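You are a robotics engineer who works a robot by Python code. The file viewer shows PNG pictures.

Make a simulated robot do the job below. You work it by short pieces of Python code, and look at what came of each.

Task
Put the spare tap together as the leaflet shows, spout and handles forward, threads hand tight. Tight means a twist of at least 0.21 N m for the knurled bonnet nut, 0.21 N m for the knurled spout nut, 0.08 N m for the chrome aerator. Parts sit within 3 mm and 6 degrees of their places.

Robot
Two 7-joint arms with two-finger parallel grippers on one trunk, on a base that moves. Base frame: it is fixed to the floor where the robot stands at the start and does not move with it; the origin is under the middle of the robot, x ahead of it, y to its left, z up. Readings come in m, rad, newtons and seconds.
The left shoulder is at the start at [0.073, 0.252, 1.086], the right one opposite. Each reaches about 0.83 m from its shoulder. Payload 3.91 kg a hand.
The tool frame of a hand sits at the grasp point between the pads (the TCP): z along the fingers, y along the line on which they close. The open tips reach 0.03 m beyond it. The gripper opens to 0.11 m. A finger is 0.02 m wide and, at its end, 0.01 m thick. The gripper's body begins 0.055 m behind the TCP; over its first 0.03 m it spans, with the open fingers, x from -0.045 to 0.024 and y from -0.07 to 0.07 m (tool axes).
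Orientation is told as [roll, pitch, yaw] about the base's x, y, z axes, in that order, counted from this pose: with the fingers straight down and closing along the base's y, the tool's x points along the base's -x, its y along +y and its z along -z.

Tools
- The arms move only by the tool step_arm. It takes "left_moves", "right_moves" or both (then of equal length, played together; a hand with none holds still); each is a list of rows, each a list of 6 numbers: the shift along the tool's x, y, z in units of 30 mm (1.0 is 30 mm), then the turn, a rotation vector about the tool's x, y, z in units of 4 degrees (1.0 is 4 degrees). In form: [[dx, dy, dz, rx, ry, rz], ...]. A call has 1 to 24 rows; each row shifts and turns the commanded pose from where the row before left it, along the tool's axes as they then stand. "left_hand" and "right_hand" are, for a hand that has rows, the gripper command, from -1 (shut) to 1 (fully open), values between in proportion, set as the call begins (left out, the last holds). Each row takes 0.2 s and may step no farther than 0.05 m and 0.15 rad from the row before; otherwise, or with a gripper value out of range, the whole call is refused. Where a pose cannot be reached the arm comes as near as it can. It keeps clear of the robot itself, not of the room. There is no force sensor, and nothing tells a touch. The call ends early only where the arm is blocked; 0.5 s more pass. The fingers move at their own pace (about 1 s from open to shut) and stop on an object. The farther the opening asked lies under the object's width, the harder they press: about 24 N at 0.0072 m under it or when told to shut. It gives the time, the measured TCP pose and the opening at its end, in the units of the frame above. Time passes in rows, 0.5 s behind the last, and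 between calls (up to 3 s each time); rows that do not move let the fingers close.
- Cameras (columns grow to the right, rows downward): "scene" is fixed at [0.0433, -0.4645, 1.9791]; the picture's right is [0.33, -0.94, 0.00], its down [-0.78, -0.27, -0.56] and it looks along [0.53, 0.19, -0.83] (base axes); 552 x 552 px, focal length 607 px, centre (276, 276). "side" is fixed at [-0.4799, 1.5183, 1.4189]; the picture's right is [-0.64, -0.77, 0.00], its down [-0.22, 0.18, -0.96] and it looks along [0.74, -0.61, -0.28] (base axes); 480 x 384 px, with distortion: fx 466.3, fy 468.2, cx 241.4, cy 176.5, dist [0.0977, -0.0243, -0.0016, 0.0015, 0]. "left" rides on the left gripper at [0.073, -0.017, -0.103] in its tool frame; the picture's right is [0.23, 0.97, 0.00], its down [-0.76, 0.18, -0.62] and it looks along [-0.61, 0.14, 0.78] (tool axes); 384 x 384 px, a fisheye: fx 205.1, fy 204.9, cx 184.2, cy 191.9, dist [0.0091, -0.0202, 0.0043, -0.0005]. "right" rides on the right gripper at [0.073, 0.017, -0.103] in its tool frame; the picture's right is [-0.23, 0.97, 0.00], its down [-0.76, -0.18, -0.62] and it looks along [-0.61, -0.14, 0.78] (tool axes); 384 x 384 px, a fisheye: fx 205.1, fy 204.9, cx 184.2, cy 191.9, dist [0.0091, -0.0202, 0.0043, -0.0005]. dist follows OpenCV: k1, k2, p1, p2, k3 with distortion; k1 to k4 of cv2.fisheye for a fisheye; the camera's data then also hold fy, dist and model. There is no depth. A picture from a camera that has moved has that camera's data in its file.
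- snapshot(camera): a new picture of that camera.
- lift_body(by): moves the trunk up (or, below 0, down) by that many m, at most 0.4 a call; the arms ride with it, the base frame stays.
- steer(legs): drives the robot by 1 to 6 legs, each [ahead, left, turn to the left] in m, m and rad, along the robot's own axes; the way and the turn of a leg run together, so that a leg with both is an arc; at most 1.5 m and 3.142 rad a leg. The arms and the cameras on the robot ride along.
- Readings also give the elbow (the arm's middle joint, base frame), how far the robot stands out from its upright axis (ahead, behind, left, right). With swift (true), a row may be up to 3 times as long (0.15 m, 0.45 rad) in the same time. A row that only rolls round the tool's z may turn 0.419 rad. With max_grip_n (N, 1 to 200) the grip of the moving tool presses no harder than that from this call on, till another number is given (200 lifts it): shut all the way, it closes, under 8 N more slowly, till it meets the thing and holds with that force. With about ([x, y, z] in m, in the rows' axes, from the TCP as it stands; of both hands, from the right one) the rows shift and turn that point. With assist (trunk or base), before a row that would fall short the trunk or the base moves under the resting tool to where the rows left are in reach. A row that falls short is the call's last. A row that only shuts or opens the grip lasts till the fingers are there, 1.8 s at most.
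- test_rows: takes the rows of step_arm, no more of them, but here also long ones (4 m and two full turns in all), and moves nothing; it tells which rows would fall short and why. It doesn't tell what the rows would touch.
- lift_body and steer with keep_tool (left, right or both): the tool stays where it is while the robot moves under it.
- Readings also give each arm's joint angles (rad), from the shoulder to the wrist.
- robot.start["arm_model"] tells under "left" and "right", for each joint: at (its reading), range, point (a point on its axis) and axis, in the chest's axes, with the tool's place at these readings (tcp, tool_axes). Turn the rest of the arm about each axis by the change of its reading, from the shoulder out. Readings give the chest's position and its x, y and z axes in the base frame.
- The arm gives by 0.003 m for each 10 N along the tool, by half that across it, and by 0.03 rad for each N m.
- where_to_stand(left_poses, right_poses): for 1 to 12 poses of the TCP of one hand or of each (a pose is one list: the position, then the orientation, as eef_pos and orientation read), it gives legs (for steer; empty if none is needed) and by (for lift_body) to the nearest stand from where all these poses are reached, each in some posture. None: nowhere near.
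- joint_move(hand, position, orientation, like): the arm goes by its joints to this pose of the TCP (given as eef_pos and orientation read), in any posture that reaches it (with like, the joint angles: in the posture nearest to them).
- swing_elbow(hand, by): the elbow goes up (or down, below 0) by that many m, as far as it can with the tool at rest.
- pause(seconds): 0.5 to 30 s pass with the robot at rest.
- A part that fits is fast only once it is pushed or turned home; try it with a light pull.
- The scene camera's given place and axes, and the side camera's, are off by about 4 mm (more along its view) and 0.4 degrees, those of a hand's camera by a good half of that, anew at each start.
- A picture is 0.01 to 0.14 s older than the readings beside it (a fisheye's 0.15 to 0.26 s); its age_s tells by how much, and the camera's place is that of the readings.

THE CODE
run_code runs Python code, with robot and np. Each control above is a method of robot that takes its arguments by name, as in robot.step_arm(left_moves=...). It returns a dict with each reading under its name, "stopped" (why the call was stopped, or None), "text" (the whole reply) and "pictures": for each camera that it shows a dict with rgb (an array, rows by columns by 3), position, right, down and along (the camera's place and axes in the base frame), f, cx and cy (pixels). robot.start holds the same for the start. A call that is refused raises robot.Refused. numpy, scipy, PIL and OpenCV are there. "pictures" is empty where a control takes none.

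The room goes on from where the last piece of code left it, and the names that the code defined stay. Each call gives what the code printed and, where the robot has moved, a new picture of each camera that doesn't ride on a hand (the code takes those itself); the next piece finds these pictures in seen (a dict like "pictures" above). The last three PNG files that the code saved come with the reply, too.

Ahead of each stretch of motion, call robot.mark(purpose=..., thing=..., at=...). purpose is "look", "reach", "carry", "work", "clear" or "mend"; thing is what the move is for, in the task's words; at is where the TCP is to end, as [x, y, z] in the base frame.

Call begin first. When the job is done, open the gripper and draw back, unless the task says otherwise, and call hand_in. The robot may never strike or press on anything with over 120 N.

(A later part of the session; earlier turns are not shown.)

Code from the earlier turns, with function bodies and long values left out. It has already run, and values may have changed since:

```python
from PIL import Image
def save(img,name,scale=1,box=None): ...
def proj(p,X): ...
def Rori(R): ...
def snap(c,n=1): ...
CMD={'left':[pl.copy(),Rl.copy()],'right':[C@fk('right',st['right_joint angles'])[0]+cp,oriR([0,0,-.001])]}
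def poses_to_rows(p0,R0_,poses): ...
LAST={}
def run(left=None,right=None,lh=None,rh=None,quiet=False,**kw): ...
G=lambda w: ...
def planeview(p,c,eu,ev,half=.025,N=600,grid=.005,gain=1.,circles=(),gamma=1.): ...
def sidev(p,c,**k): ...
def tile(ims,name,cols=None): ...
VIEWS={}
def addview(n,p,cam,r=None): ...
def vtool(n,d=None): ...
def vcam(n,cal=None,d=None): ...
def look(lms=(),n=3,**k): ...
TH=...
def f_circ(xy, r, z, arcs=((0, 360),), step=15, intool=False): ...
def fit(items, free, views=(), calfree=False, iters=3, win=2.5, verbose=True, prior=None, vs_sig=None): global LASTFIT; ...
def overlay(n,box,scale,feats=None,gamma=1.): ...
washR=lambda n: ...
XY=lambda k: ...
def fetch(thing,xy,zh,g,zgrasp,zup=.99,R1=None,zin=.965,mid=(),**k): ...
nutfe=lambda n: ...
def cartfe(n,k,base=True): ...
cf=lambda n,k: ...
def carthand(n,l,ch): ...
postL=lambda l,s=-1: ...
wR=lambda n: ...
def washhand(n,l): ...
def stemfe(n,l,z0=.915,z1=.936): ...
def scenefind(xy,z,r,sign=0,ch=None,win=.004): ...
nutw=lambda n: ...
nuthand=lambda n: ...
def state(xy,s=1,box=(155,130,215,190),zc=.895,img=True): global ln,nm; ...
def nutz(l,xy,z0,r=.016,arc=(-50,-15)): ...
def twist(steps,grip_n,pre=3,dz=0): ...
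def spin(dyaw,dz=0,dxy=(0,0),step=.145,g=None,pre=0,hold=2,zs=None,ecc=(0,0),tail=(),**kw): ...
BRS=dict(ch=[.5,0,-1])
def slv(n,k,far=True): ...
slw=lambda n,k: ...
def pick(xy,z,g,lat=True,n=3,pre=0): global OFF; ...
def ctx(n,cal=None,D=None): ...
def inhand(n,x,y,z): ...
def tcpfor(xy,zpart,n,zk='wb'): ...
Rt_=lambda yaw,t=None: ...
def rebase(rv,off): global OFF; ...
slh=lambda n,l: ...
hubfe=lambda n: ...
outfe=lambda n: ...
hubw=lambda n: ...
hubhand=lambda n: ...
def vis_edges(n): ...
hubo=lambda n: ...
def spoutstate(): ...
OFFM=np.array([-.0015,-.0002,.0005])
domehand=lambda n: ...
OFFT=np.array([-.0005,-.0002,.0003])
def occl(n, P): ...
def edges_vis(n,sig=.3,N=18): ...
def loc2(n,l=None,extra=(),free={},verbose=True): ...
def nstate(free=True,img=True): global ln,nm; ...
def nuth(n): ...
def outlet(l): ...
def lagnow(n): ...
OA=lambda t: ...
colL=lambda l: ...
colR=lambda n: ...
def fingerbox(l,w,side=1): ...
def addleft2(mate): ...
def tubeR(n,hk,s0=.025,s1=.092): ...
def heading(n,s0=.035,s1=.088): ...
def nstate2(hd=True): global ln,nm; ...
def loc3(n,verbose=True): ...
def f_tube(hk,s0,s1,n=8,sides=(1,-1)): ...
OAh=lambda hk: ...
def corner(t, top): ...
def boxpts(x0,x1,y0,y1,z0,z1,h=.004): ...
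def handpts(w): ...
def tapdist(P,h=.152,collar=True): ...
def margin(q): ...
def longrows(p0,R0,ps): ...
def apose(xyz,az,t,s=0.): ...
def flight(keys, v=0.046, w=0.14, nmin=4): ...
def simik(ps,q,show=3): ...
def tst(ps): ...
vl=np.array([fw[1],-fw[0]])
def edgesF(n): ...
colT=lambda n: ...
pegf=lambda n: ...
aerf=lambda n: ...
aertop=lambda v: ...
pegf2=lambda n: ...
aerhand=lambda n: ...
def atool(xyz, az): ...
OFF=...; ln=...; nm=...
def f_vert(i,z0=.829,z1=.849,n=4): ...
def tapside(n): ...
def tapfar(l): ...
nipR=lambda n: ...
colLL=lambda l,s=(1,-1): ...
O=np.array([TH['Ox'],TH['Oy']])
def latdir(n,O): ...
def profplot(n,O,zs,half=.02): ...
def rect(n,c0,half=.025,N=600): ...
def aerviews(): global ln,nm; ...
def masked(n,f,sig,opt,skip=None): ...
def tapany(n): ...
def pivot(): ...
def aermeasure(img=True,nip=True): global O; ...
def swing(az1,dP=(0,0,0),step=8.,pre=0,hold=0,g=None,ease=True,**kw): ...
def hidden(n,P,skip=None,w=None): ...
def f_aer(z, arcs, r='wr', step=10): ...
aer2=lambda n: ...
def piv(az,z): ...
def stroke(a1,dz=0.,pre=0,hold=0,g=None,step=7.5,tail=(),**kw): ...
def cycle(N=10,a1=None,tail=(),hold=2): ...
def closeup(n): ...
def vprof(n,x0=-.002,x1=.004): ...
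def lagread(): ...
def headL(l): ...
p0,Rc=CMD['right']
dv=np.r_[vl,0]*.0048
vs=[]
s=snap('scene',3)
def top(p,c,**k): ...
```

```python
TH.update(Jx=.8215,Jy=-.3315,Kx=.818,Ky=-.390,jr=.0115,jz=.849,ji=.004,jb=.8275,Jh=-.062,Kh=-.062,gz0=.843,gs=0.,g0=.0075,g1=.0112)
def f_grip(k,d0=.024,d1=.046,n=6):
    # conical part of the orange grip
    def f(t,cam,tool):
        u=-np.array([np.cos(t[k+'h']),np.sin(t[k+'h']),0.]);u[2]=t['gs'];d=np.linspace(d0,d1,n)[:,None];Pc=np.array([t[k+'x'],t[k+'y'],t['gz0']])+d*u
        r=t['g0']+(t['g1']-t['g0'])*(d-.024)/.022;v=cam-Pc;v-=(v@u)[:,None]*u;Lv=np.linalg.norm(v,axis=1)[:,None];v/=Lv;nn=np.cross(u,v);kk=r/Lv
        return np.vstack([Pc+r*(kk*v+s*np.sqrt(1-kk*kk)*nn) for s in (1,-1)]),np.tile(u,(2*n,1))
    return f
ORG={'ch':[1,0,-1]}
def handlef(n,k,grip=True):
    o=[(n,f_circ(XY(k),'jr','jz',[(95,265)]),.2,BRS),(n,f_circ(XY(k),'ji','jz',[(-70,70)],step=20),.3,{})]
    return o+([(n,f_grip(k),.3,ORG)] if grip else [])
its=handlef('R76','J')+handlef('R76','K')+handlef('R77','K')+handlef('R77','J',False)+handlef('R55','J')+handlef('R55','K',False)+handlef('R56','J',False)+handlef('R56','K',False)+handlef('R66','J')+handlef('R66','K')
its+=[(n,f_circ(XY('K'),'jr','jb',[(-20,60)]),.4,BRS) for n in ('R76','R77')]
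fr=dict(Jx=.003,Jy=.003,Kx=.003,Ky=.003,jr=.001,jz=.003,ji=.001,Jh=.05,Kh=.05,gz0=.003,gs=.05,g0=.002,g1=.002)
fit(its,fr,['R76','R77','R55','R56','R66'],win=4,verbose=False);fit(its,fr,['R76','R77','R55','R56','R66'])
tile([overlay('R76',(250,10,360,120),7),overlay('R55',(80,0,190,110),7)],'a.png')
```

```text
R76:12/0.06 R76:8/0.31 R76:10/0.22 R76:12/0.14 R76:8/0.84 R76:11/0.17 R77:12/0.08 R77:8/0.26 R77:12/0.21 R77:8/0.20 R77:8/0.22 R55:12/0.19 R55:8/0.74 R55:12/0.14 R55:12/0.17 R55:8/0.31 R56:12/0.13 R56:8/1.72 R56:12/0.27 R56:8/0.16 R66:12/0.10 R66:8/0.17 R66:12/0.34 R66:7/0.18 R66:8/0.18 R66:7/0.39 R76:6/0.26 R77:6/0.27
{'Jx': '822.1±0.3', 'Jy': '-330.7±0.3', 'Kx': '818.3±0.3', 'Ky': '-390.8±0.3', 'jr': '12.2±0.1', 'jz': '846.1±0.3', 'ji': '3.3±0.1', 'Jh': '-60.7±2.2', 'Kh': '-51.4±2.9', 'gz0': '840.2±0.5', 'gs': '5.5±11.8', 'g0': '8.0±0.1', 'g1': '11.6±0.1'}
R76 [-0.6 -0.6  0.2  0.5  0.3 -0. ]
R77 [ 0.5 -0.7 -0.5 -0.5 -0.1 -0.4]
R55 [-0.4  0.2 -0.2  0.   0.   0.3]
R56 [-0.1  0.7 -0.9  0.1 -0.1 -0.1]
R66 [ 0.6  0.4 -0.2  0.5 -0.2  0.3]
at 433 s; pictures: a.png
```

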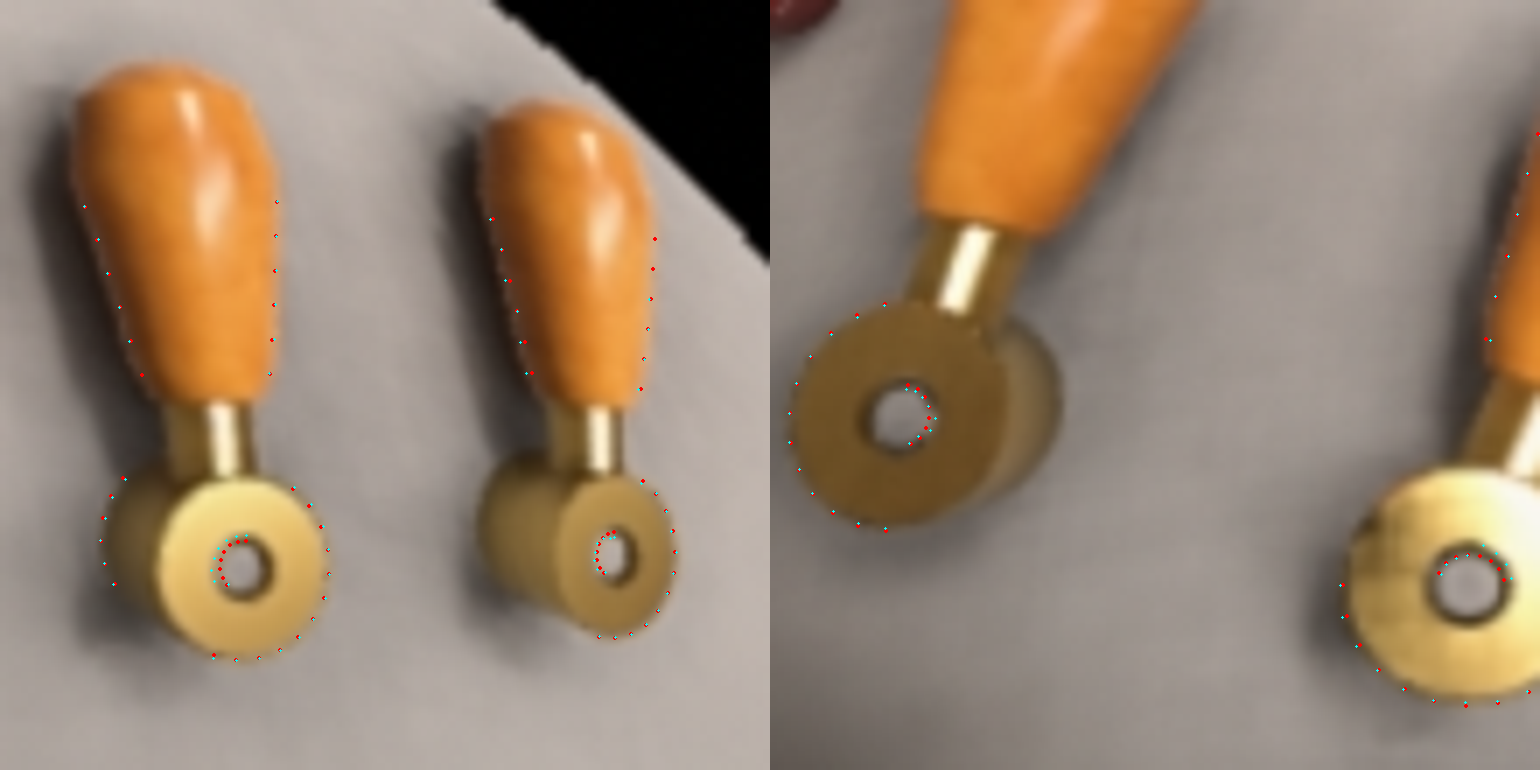

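```python
import inspect
s=robot.snapshot(camera='scene')['pictures']['scene'];save(s['rgb'],'a.png',2)
print(list(VIEWS.keys()))
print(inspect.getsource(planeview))
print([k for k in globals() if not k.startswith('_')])
```

```text
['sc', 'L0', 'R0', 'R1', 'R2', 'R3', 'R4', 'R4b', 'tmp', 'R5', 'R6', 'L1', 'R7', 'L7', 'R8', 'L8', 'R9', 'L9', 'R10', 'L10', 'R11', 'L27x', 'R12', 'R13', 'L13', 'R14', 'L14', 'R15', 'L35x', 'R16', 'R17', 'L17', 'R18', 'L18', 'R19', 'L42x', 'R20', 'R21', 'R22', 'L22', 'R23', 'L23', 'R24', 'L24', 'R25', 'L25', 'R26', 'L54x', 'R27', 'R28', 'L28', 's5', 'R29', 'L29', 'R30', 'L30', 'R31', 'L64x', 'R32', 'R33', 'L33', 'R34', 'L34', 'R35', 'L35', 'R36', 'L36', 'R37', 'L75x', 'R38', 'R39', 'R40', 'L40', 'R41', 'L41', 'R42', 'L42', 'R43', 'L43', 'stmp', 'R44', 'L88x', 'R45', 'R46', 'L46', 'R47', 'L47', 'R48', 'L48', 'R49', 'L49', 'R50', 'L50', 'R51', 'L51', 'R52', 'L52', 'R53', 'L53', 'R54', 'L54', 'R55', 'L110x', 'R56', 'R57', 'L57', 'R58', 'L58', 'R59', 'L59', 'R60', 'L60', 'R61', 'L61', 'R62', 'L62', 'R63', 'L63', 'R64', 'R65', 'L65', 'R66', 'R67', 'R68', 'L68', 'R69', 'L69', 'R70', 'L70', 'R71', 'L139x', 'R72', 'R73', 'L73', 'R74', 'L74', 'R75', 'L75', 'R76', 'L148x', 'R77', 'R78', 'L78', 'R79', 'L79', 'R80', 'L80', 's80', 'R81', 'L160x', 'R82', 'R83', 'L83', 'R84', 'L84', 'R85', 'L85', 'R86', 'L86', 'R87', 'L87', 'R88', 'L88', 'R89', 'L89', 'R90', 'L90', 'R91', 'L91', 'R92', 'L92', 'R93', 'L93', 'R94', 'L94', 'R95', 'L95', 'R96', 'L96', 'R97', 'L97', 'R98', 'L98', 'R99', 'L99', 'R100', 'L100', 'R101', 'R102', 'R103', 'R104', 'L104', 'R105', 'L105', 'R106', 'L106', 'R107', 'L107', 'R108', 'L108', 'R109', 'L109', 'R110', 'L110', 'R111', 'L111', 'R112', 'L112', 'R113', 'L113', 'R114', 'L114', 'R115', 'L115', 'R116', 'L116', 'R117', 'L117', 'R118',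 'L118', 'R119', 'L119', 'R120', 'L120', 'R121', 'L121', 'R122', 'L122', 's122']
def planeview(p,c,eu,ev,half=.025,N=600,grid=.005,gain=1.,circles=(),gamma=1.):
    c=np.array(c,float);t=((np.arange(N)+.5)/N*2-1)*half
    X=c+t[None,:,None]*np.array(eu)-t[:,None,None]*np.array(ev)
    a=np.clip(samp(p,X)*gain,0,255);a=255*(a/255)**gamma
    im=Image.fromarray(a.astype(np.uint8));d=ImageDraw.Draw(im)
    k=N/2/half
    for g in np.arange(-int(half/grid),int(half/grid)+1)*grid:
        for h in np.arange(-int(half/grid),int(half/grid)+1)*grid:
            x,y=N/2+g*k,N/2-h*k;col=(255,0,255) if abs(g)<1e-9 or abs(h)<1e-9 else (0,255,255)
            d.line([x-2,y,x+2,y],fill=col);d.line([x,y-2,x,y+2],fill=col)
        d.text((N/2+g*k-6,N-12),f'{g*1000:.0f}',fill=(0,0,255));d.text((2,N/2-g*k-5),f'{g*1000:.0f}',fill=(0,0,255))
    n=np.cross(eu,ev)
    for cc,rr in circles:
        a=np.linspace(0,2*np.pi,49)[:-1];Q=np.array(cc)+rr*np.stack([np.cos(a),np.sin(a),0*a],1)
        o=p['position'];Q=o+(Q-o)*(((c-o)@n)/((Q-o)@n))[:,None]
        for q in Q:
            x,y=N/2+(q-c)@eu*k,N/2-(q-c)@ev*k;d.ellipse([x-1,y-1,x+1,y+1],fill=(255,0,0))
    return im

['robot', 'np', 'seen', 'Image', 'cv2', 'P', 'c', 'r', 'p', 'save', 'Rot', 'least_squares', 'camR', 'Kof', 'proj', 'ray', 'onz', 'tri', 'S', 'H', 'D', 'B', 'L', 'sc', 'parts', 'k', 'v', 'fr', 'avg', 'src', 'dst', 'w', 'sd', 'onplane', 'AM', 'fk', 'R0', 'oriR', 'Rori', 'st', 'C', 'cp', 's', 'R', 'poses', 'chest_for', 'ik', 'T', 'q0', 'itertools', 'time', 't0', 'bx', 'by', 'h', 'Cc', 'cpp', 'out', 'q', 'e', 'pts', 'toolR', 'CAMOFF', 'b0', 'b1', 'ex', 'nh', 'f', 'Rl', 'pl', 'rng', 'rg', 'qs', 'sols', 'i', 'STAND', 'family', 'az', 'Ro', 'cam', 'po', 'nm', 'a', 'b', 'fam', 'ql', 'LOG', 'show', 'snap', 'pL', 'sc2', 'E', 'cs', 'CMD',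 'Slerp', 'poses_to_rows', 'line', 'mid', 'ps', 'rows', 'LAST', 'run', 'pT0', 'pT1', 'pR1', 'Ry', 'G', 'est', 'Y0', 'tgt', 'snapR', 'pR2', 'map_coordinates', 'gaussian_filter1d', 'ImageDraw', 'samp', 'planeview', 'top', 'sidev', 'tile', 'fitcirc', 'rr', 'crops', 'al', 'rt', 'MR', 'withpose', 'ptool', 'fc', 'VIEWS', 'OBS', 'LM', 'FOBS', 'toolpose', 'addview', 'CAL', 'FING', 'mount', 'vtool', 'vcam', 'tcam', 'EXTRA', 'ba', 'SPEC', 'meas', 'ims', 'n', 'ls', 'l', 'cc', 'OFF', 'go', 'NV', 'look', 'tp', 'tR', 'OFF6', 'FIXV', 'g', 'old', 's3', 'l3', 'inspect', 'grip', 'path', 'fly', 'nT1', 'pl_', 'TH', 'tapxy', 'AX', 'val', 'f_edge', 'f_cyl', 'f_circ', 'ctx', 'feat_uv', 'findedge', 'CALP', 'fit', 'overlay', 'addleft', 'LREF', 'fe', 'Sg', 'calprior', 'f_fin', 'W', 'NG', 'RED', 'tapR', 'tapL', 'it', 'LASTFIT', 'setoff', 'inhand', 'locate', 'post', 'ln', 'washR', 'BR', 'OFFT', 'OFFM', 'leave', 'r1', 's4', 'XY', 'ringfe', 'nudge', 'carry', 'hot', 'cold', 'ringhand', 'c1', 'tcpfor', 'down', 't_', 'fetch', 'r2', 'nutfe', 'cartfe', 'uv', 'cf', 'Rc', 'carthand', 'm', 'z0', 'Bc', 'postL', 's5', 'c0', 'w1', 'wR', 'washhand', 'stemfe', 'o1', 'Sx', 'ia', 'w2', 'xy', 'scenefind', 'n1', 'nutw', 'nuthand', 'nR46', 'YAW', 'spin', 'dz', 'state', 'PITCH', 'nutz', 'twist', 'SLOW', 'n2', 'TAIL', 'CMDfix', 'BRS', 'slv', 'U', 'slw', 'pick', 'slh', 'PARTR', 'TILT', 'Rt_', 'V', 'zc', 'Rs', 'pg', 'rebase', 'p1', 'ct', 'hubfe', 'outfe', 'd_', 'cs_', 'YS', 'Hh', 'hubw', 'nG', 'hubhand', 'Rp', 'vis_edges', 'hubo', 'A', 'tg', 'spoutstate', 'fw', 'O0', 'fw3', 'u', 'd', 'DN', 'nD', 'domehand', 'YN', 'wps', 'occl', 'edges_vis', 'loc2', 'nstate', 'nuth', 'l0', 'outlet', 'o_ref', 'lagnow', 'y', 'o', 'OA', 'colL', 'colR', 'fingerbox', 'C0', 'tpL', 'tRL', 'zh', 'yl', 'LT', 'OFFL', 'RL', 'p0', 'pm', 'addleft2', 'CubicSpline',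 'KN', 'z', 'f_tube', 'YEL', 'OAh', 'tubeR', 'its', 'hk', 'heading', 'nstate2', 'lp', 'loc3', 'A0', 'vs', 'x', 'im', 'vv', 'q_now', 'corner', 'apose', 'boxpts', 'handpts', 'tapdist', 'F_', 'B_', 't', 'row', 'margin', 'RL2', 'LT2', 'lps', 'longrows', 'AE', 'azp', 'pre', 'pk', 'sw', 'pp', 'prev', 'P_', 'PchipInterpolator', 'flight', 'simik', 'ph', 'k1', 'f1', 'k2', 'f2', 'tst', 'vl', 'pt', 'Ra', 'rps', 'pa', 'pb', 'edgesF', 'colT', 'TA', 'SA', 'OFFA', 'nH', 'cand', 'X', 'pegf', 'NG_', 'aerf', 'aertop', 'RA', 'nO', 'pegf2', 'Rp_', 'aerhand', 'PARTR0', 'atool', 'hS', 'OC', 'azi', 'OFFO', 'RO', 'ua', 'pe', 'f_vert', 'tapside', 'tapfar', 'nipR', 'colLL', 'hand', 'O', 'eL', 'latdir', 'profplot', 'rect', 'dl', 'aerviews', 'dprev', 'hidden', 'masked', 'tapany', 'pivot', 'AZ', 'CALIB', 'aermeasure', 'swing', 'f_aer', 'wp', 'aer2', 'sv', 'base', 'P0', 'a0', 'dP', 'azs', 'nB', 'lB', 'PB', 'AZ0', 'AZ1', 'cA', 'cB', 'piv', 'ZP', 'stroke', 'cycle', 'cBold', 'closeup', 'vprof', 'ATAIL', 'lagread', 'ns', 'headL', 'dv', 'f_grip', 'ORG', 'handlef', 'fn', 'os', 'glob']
at 433 s; pictures: a.png
```

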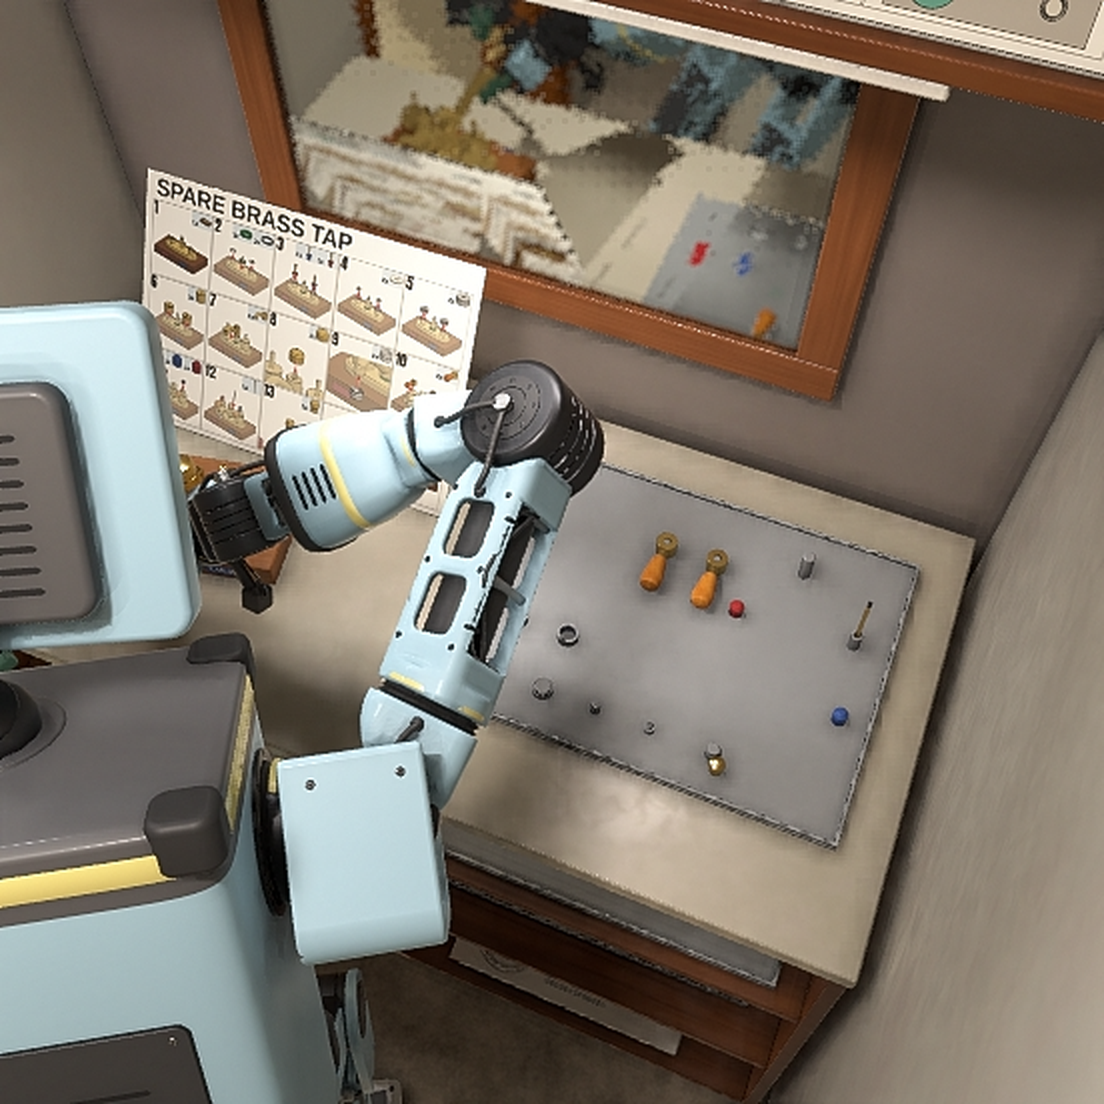

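```python
p=VIEWS['sc']['p'];print(p['rgb'].shape)
save(p['rgb'],'a.png',6,(60,80,260,270))
ims=[]
for n in ['R94','R97','R88','R46']:
    c_=vcam(n);ims.append(Image.fromarray(VIEWS[n]['p']['rgb']).resize((768,768),Image.LANCZOS));print(n,np.round(vtool(n)[0],3),np.round(Rori(vtool(n)[1]),2))
tile(ims,'b.png',2)
save(VIEWS['L122']['p']['rgb'],'c.png',3)
```

```text
(552, 552, 3)
R94 [0.687 0.191 0.95 ] [ 0.    0.   -1.35]
R97 [0.688 0.191 0.951] [-0.   -0.   -1.29]
R88 [0.687 0.191 0.95 ] [-0.   -0.   -1.38]
R46 [0.68  0.243 0.963] [-0.    0.   -3.13]
at 433 s; pictures: a.png, b.png, c.png
```

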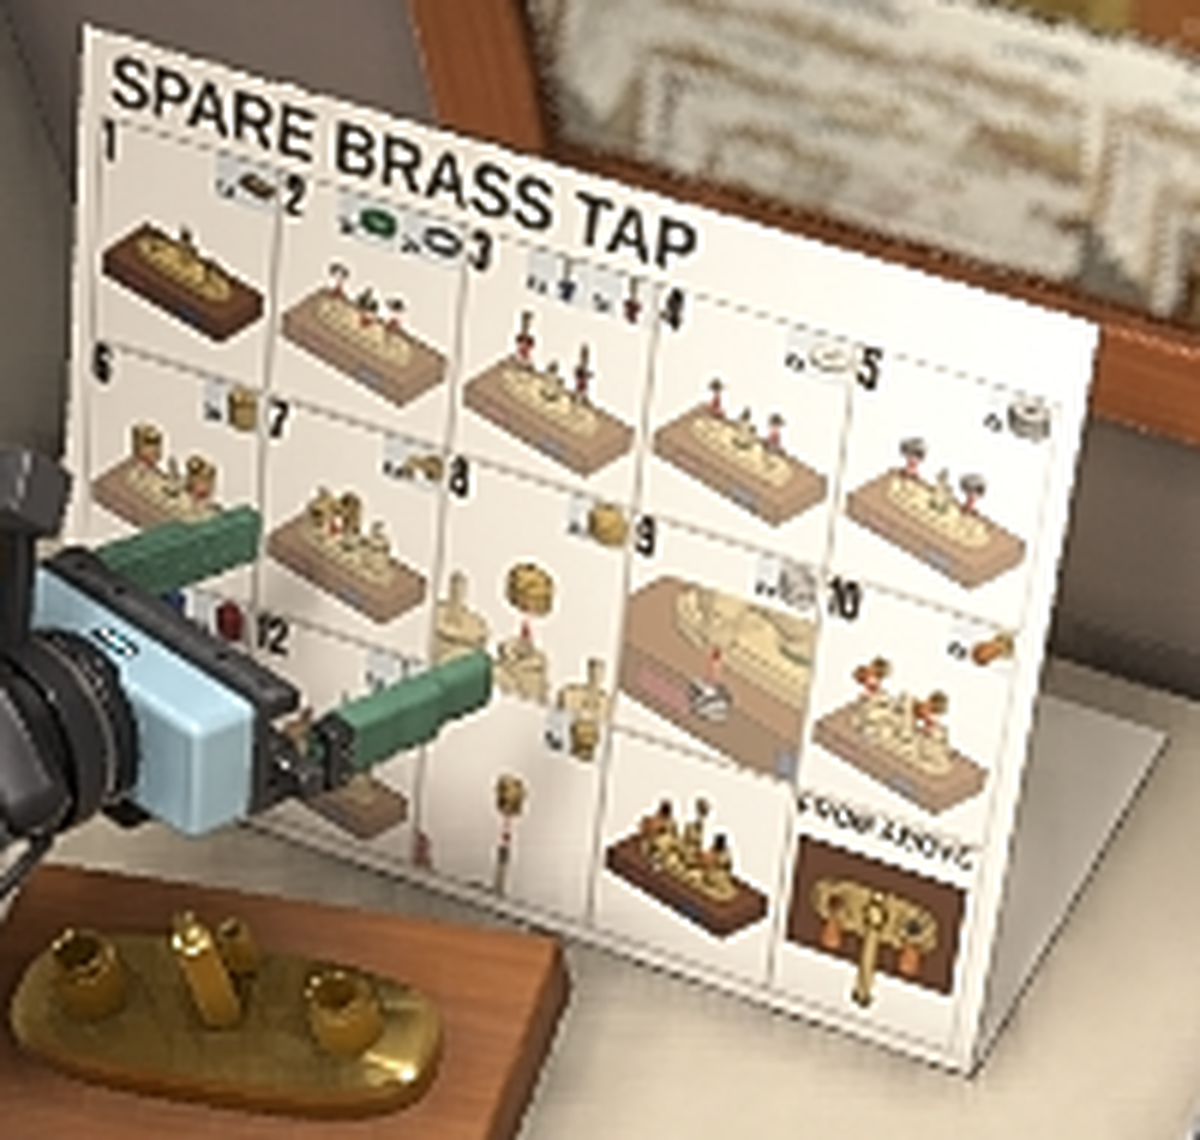

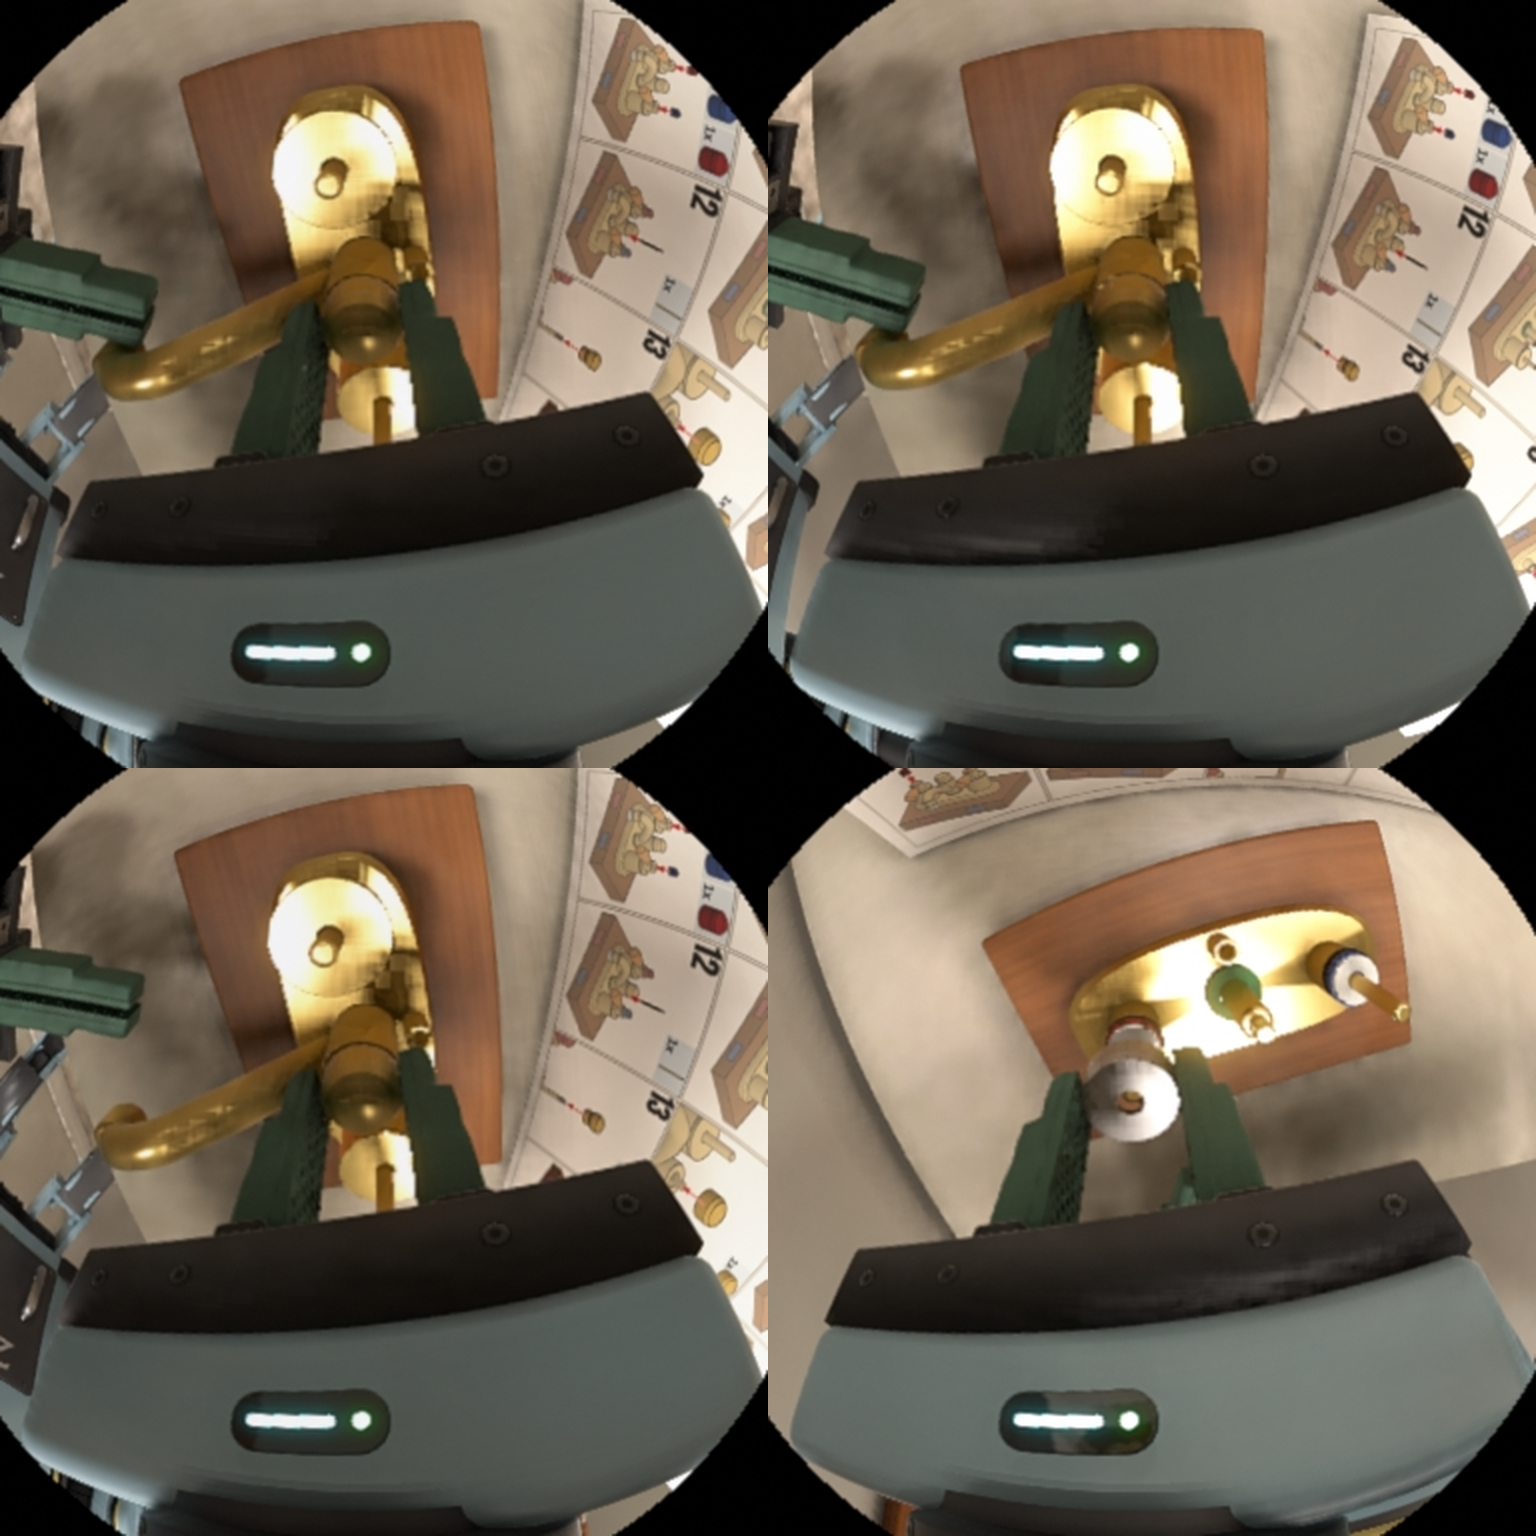

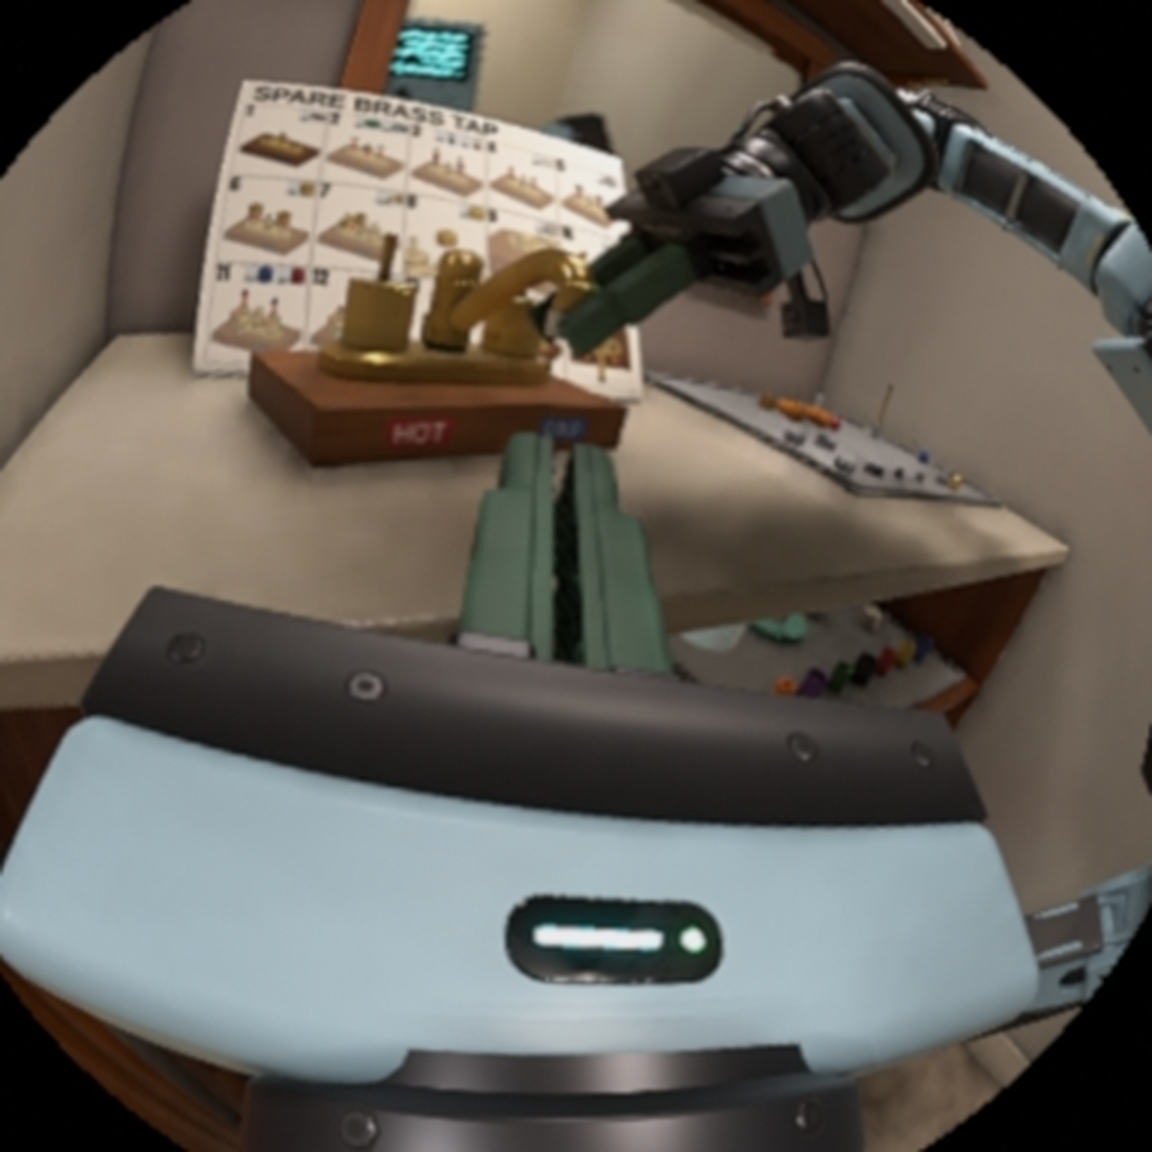

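```python
pc,Rc_=CMD['right'];zt=Rc_[:,2]
J=np.array([TH['Jx'],TH['Jy']]);print(OFFM,OFFT,OFF)
hovJ=np.r_[J,.893]-OFFM
keys=[[*pc,87,45],[*(pc-zt*.025),87,45],[*(pc-zt*.055),87,45],[.615,.06,.995,78,55],[.69,-.04,1.0,55,70],[.765,-.19,.99,20,84],[hovJ[0],hovJ[1]+.003,.945,-3.5,90],[*hovJ,-3.5,90]]
fl=flight(keys);print(len(fl))
F_,B_=handpts(.031)
for i,(p,R) in enumerate([(pc,Rc_)]+fl[:10]):
    a=tapdist(F_@R.T+p);b=tapdist(B_@R.T+p);print(i,np.round(p,3),{k:round(min(a[k],b[k])*1000,1) for k in a})
ps=[tuple(CMD['right'])]*2+fl
print(robot.test_rows(right_moves=poses_to_rows(*CMD['right'],ps[:24]))['text'])
Cc=np.array(LAST['chest axes']).T;cpp=np.array(LAST['chest position'])
simik(fl,np.array(LAST['right_joint angles']))
```

```text
[-0.0015 -0.0002  0.0005] [-0.0005 -0.0002  0.0003] [-0.0035 -0.0018  0.0011]
21
0 [0.581 0.163 0.923] {'hot': np.float64(67.8), 'cold': np.float64(50.9), 'hub': np.float64(63.4), 'tube': np.float64(0.2), 'block': np.float64(43.9), 'table': np.float64(71.6)}
1 [0.581 0.156 0.93 ] {'hot': np.float64(72.8), 'cold': np.float64(57.6), 'hub': np.float64(64.5), 'tube': np.float64(1.2), 'block': np.float64(51.4), 'table': np.float64(78.9)}
2 [0.58  0.14  0.947] {'hot': np.float64(87.6), 'cold': np.float64(69.0), 'hub': np.float64(68.9), 'tube': np.float64(2.4), 'block': np.float64(68.5), 'table': np.float64(95.7)}
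3 [0.581 0.113 0.97 ] {'hot': np.float64(114.1), 'cold': np.float64(74.8), 'hub': np.float64(81.7), 'tube': np.float64(33.8), 'block': np.float64(91.3), 'table': np.float64(118.4)}
4 [0.6   0.081 0.989] {'hot': np.float64(141.4), 'cold': np.float64(78.4), 'hub': np.float64(97.4), 'tube': np.float64(67.6), 'block': np.float64(107.1), 'table': np.float64(136.0)}
5 [0.62  0.052 0.996] {'hot': np.float64(167.7), 'cold': np.float64(87.7), 'hub': np.float64(119.2), 'tube': np.float64(95.0), 'block': np.float64(114.3), 'table': np.float64(142.1)}
6 [0.639 0.026 0.998] {'hot': np.float64(186.1), 'cold': np.float64(106.1), 'hub': np.float64(140.0), 'tube': np.float64(120.8), 'block': np.float64(120.2), 'table': np.float64(143.6)}
7 [0.659 0.003 0.999] {'hot': np.float64(202.8), 'cold': np.float64(119.1), 'hub': np.float64(154.7), 'tube': np.float64(147.1), 'block': np.float64(128.3), 'table': np.float64(144.6)}
8 [ 0.677 -0.021  1.   ] {'hot': np.float64(222.6), 'cold': np.float64(131.9), 'hub': np.float64(173.1), 'tube': np.float64(174.2), 'block': np.float64(140.6), 'table': np.float64(145.2)}
9 [ 0.694 -0.046  1.   ] {'hot': np.float64(246.0), 'cold': np.float64(151.0), 'hub': np.float64(196.0), 'tube': np.float64(202.4), 'block': np.float64(154.9), 'table': np.float64(145.3)}
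10 [ 0.708 -0.072  0.999] {'hot': np.float64(271.2), 'cold': np.float64(173.7), 'hub': np.float64(221.4), 'tube': np.float64(224.8), 'block': np.float64(172.2), 'table': np.float64(144.8)}
every row is in reach
   0 [0.581 0.156 0.93 ] [ 2.56  0.61 -2.18  2.21  0.96 -0.46  1.  ] 0.0 elbow [ 0.648 -0.244  1.203] wrist [0.574 0.022 1.065]
   3 [0.6   0.081 0.989] [ 2.91  0.76 -2.34  2.32  1.5  -0.5   0.63] 0.0 elbow [ 0.604 -0.318  1.263] wrist [ 0.583 -0.037  1.137]
   6 [0.659 0.003 0.999] [ 2.92  0.96 -2.25  2.24  1.71 -0.93  0.53] 0.0 elbow [ 0.596 -0.374  1.23 ] wrist [ 0.624 -0.073  1.17 ]
   9 [ 0.708 -0.072  0.999] [ 2.92  1.09 -2.25  2.12  1.75 -1.22  0.59] 0.0 elbow [ 0.587 -0.407  1.206] wrist [ 0.672 -0.111  1.182]
   12 [ 0.747 -0.151  0.994] [ 2.92  1.22 -2.26  1.98  1.75 -1.44  0.68] 0.0 elbow [ 0.574 -0.436  1.178] wrist [ 0.722 -0.165  1.182]
   15 [ 0.795 -0.258  0.979] [ 2.92  1.35 -2.29  1.74  1.71 -1.59  0.69] 0.0 elbow [ 0.556 -0.464  1.147] wrist [ 0.786 -0.259  1.169]
   18 [ 0.824 -0.329  0.928] [ 2.84  1.41 -2.35  1.54  1.68 -1.53  0.64] 0.0 elbow [ 0.55  -0.473  1.127] wrist [ 0.824 -0.329  1.118]
   20 [ 0.824 -0.331  0.893] [ 2.78  1.41 -2.38  1.54  1.68 -1.43  0.64] 0.0 elbow [ 0.552 -0.472  1.121] wrist [ 0.824 -0.331  1.083]
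at 433 s; pictures: scene, side
```

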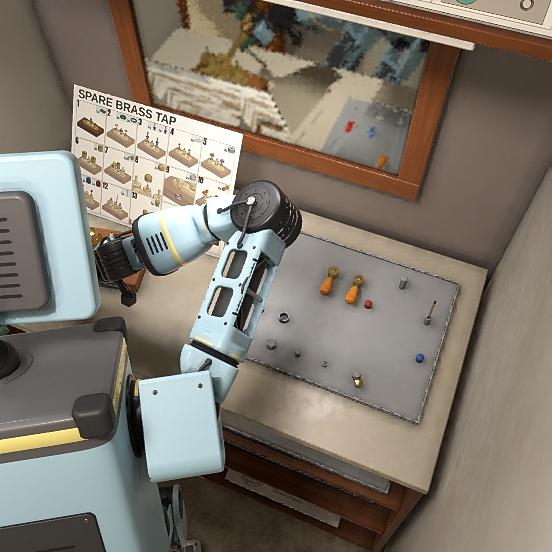

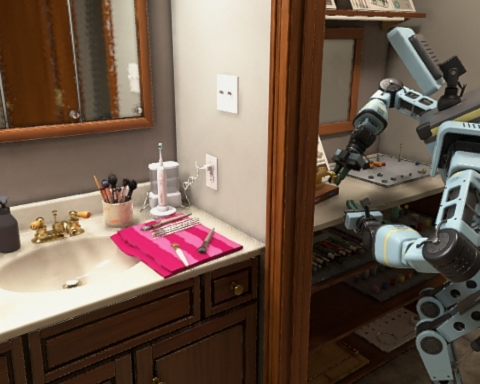

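```python
tp,tR=vtool(nm);print(tp,OFF,pc)
for w_ in (.029,.031):
  F_,B_=handpts(w_)
  for el in (45,25,10):
    d=-np.array([np.cos(np.radians(87))*np.cos(np.radians(el)),np.sin(np.radians(87))*np.cos(np.radians(el)),-np.sin(np.radians(el))])
    print(w_,el,[round(tapdist(F_@Rc_.T+pc+OFF+d*s,h=.159)['tube']*1000,1) for s in (0,.005,.01,.015,.02,.025,.03,.04)])
```

```text
[0.5804 0.1625 0.922 ] [-0.0035 -0.0018  0.0011] [0.5811 0.1634 0.9231]
0.029 45 [np.float64(-0.6), np.float64(-0.2), np.float64(-0.2), np.float64(-0.2), np.float64(-0.2), np.float64(-0.1), np.float64(0.6), np.float64(7.4)]
0.029 25 [np.float64(-0.6), np.float64(1.4), np.float64(3.0), np.float64(4.6), np.float64(6.3), np.float64(7.9), np.float64(9.7), np.float64(15.8)]
0.029 10 [np.float64(-0.6), np.float64(2.5), np.float64(5.2), np.float64(8.0), np.float64(10.8), np.float64(13.6), np.float64(16.4), np.float64(22.8)]
0.031 45 [np.float64(-0.3), np.float64(0.1), np.float64(0.1), np.float64(0.1), np.float64(0.1), np.float64(0.2), np.float64(0.9), np.float64(7.5)]
0.031 25 [np.float64(-0.3), np.float64(1.7), np.float64(3.4), np.float64(5.0), np.float64(6.6), np.float64(8.2), np.float64(9.9), np.float64(16.0)]
0.031 10 [np.float64(-0.3), np.float64(2.9), np.float64(5.5), np.float64(8.2), np.float64(11.0), np.float64(13.8), np.float64(16.6), np.float64(22.9)]
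at 433 s; pictures: none, as the robot has not moved
```

```python
d=-np.array([np.cos(np.radians(87))*np.cos(np.radians(10)),np.sin(np.radians(87))*np.cos(np.radians(10)),-np.sin(np.radians(10))])
keys=[[*pc,87,45],[*(pc+d*.02),87,45],[*(pc+d*.045+[0,0,.004]),87,45],[.612,.06,.965,78,55],[.69,-.04,.99,55,70],[.765,-.19,.985,20,84],[hovJ[0],hovJ[1]+.003,.945,-3.5,90],[*hovJ,-3.5,90]]
fl=flight(keys);print(len(fl))
F_,B_=handpts(.031)
for i,(p,R) in enumerate(fl[:8]):
    a=tapdist(F_@R.T+p+OFF,h=.159);b=tapdist(B_@R.T+p+OFF,h=.159);print(i,np.round(p,3),{k:round(float(min(a[k],b[k]))*1000,1) for k in a})
ps=[tuple(CMD['right'])]*2+fl
t=robot.test_rows(right_moves=poses_to_rows(*CMD['right'],ps[:24]))['text'];print(t)
assert 'every row is in reach' in t
robot.mark(purpose='clear',thing='aerator',at=[float(x) for x in fl[2][0]])
r=run(right=ps[:5],rh=G(.031))
```

```text
21
0 [0.581 0.153 0.925] {'hot': 78.3, 'cold': 60.1, 'hub': 68.7, 'tube': 5.9, 'block': 48.1, 'table': 74.2}
1 [0.579 0.131 0.93 ] {'hot': 95.2, 'cold': 71.7, 'hub': 76.3, 'tube': 17.1, 'block': 55.2, 'table': 79.9}
2 [0.584 0.101 0.944] {'hot': 119.4, 'cold': 70.9, 'hub': 89.2, 'tube': 42.9, 'block': 67.7, 'table': 93.2}
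3 [0.603 0.072 0.96 ] {'hot': 142.8, 'cold': 70.0, 'hub': 101.3, 'tube': 68.4, 'block': 79.3, 'table': 108.0}
4 [0.622 0.045 0.97 ] {'hot': 168.4, 'cold': 82.9, 'hub': 122.6, 'tube': 95.2, 'block': 92.1, 'table': 117.4}
5 [0.642 0.021 0.978] {'hot': 187.0, 'cold': 102.7, 'hub': 142.8, 'tube': 122.6, 'block': 105.7, 'table': 125.4}
6 [ 0.662 -0.002  0.985] {'hot': 205.3, 'cold': 117.7, 'hub': 158.1, 'tube': 150.0, 'block': 120.1, 'table': 131.9}
7 [ 0.68  -0.026  0.989] {'hot': 226.3, 'cold': 133.1, 'hub': 177.5, 'tube': 177.8, 'block': 135.6, 'table': 135.8}
every row is in reach
right t 435.3 pos [0.5831, 0.1006, 0.9444] err mm [-0.4  0.1  0.5] rot mrad [ 2.  1. -9.] w 0.0311 q [ 2.58  0.82 -2.16  2.35  1.09 -0.55  0.82] elb [0.639, -0.3094, 1.1909]
at 435 s; pictures: scene, side
```

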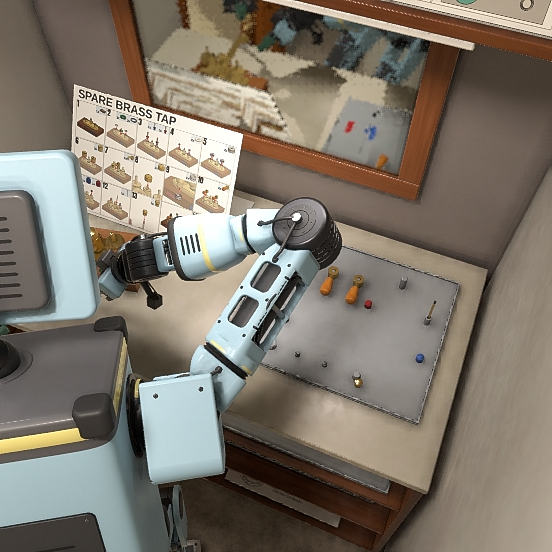

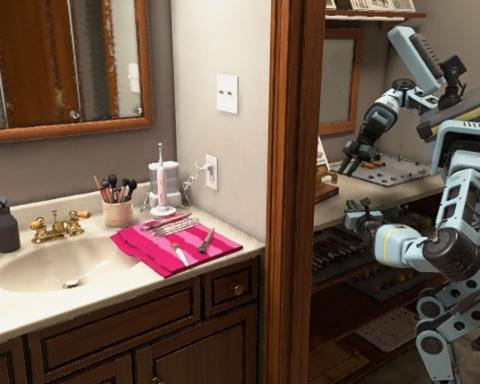

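```python
nm=look(); ln=addleft2(nm); headL(ln)
tile([Image.fromarray(VIEWS[ln]['p']['rgb']).crop((100,60,228,160)).resize((896,700),Image.LANCZOS),Image.fromarray(VIEWS[nm]['p']['rgb']).crop((64,20,320,220)).resize((896,700),Image.LANCZOS)],'a.png')
```

```text
at 435 s; pictures: a.png
```

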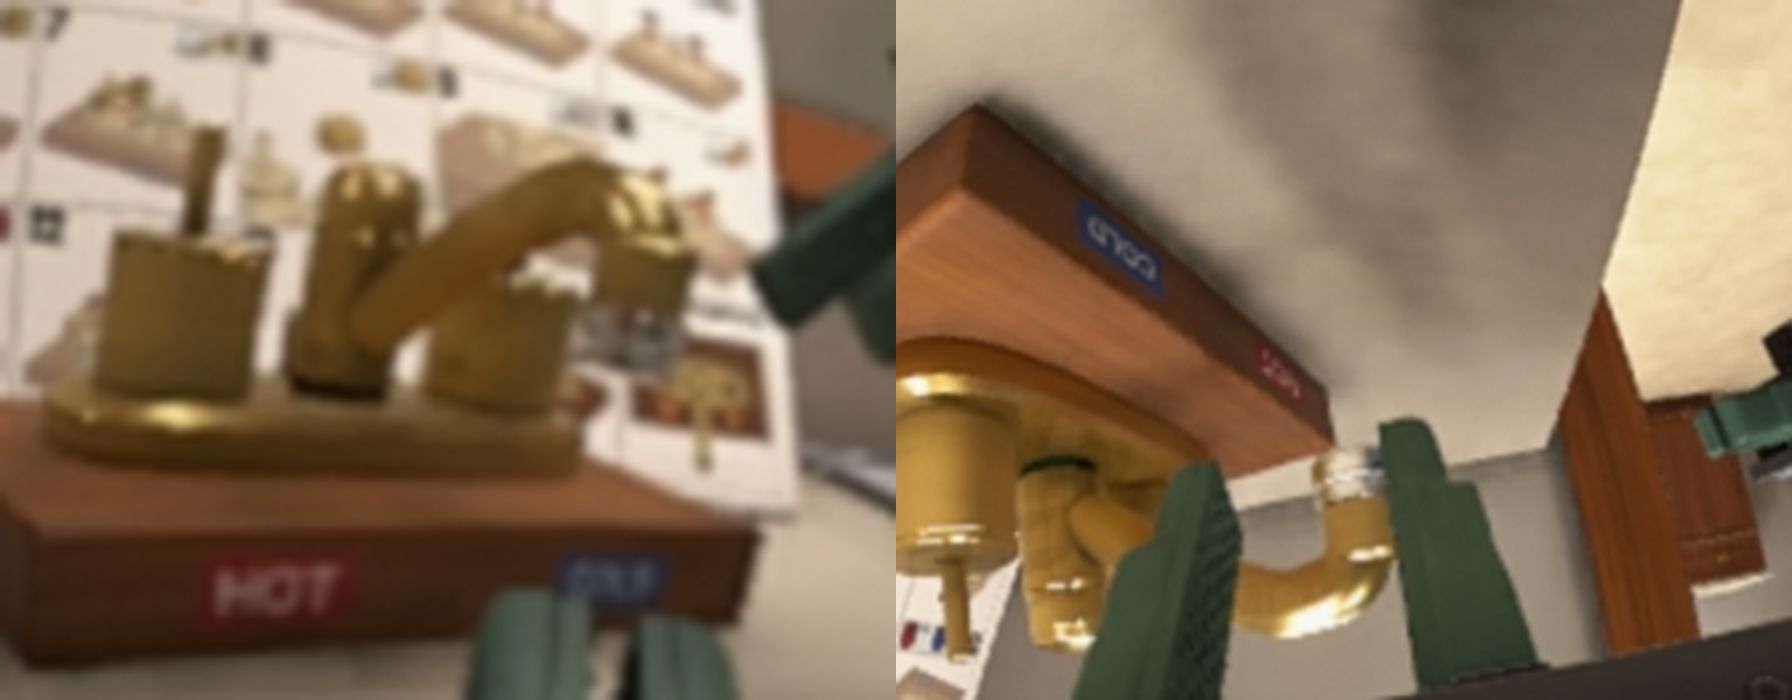

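```python
print(TH['hh'])
robot.mark(purpose='reach',thing='first handle',at=[float(J[0]),float(J[1]),.859])
OFF=OFFM.copy()
r=run(right=ps[5:]+ps[-1:]*3,rh=G(.036))
nm=look()
for w in (5,2.5): fit(handlef(nm,'J')+handlef(nm,'K'),dict(Jx=.003,Jy=.003,Kx=.003,Ky=.003,Jh=.05,Kh=.05),[],win=w,verbose=w<3)
overlay(nm,(0,0,384,300),4).save('a.png')
```

```text
0.1775616194129584
right t 439.6 pos [0.8164, -0.333, 0.8934] err mm [-7.2 -2.5  0.9] rot mrad [-2. -1. -9.] w 0.0365 q [ 2.37  1.47 -1.89  1.57  1.6  -1.52  0.66] elb [0.5442, -0.4791, 1.1004]
 R124:12/0.17 R124:8/0.49 R124:12/0.11 R124:9/0.15 R124:8/0.31 R124:12/0.16
{'Jx': '820.9±0.1', 'Jy': '-330.8±0.1', 'Kx': '817.5±0.1', 'Ky': '-390.5±0.1', 'Jh': '-72.1±3.1', 'Kh': '-60.9±3.4'}
at 440 s; pictures: scene, side, a.png
```

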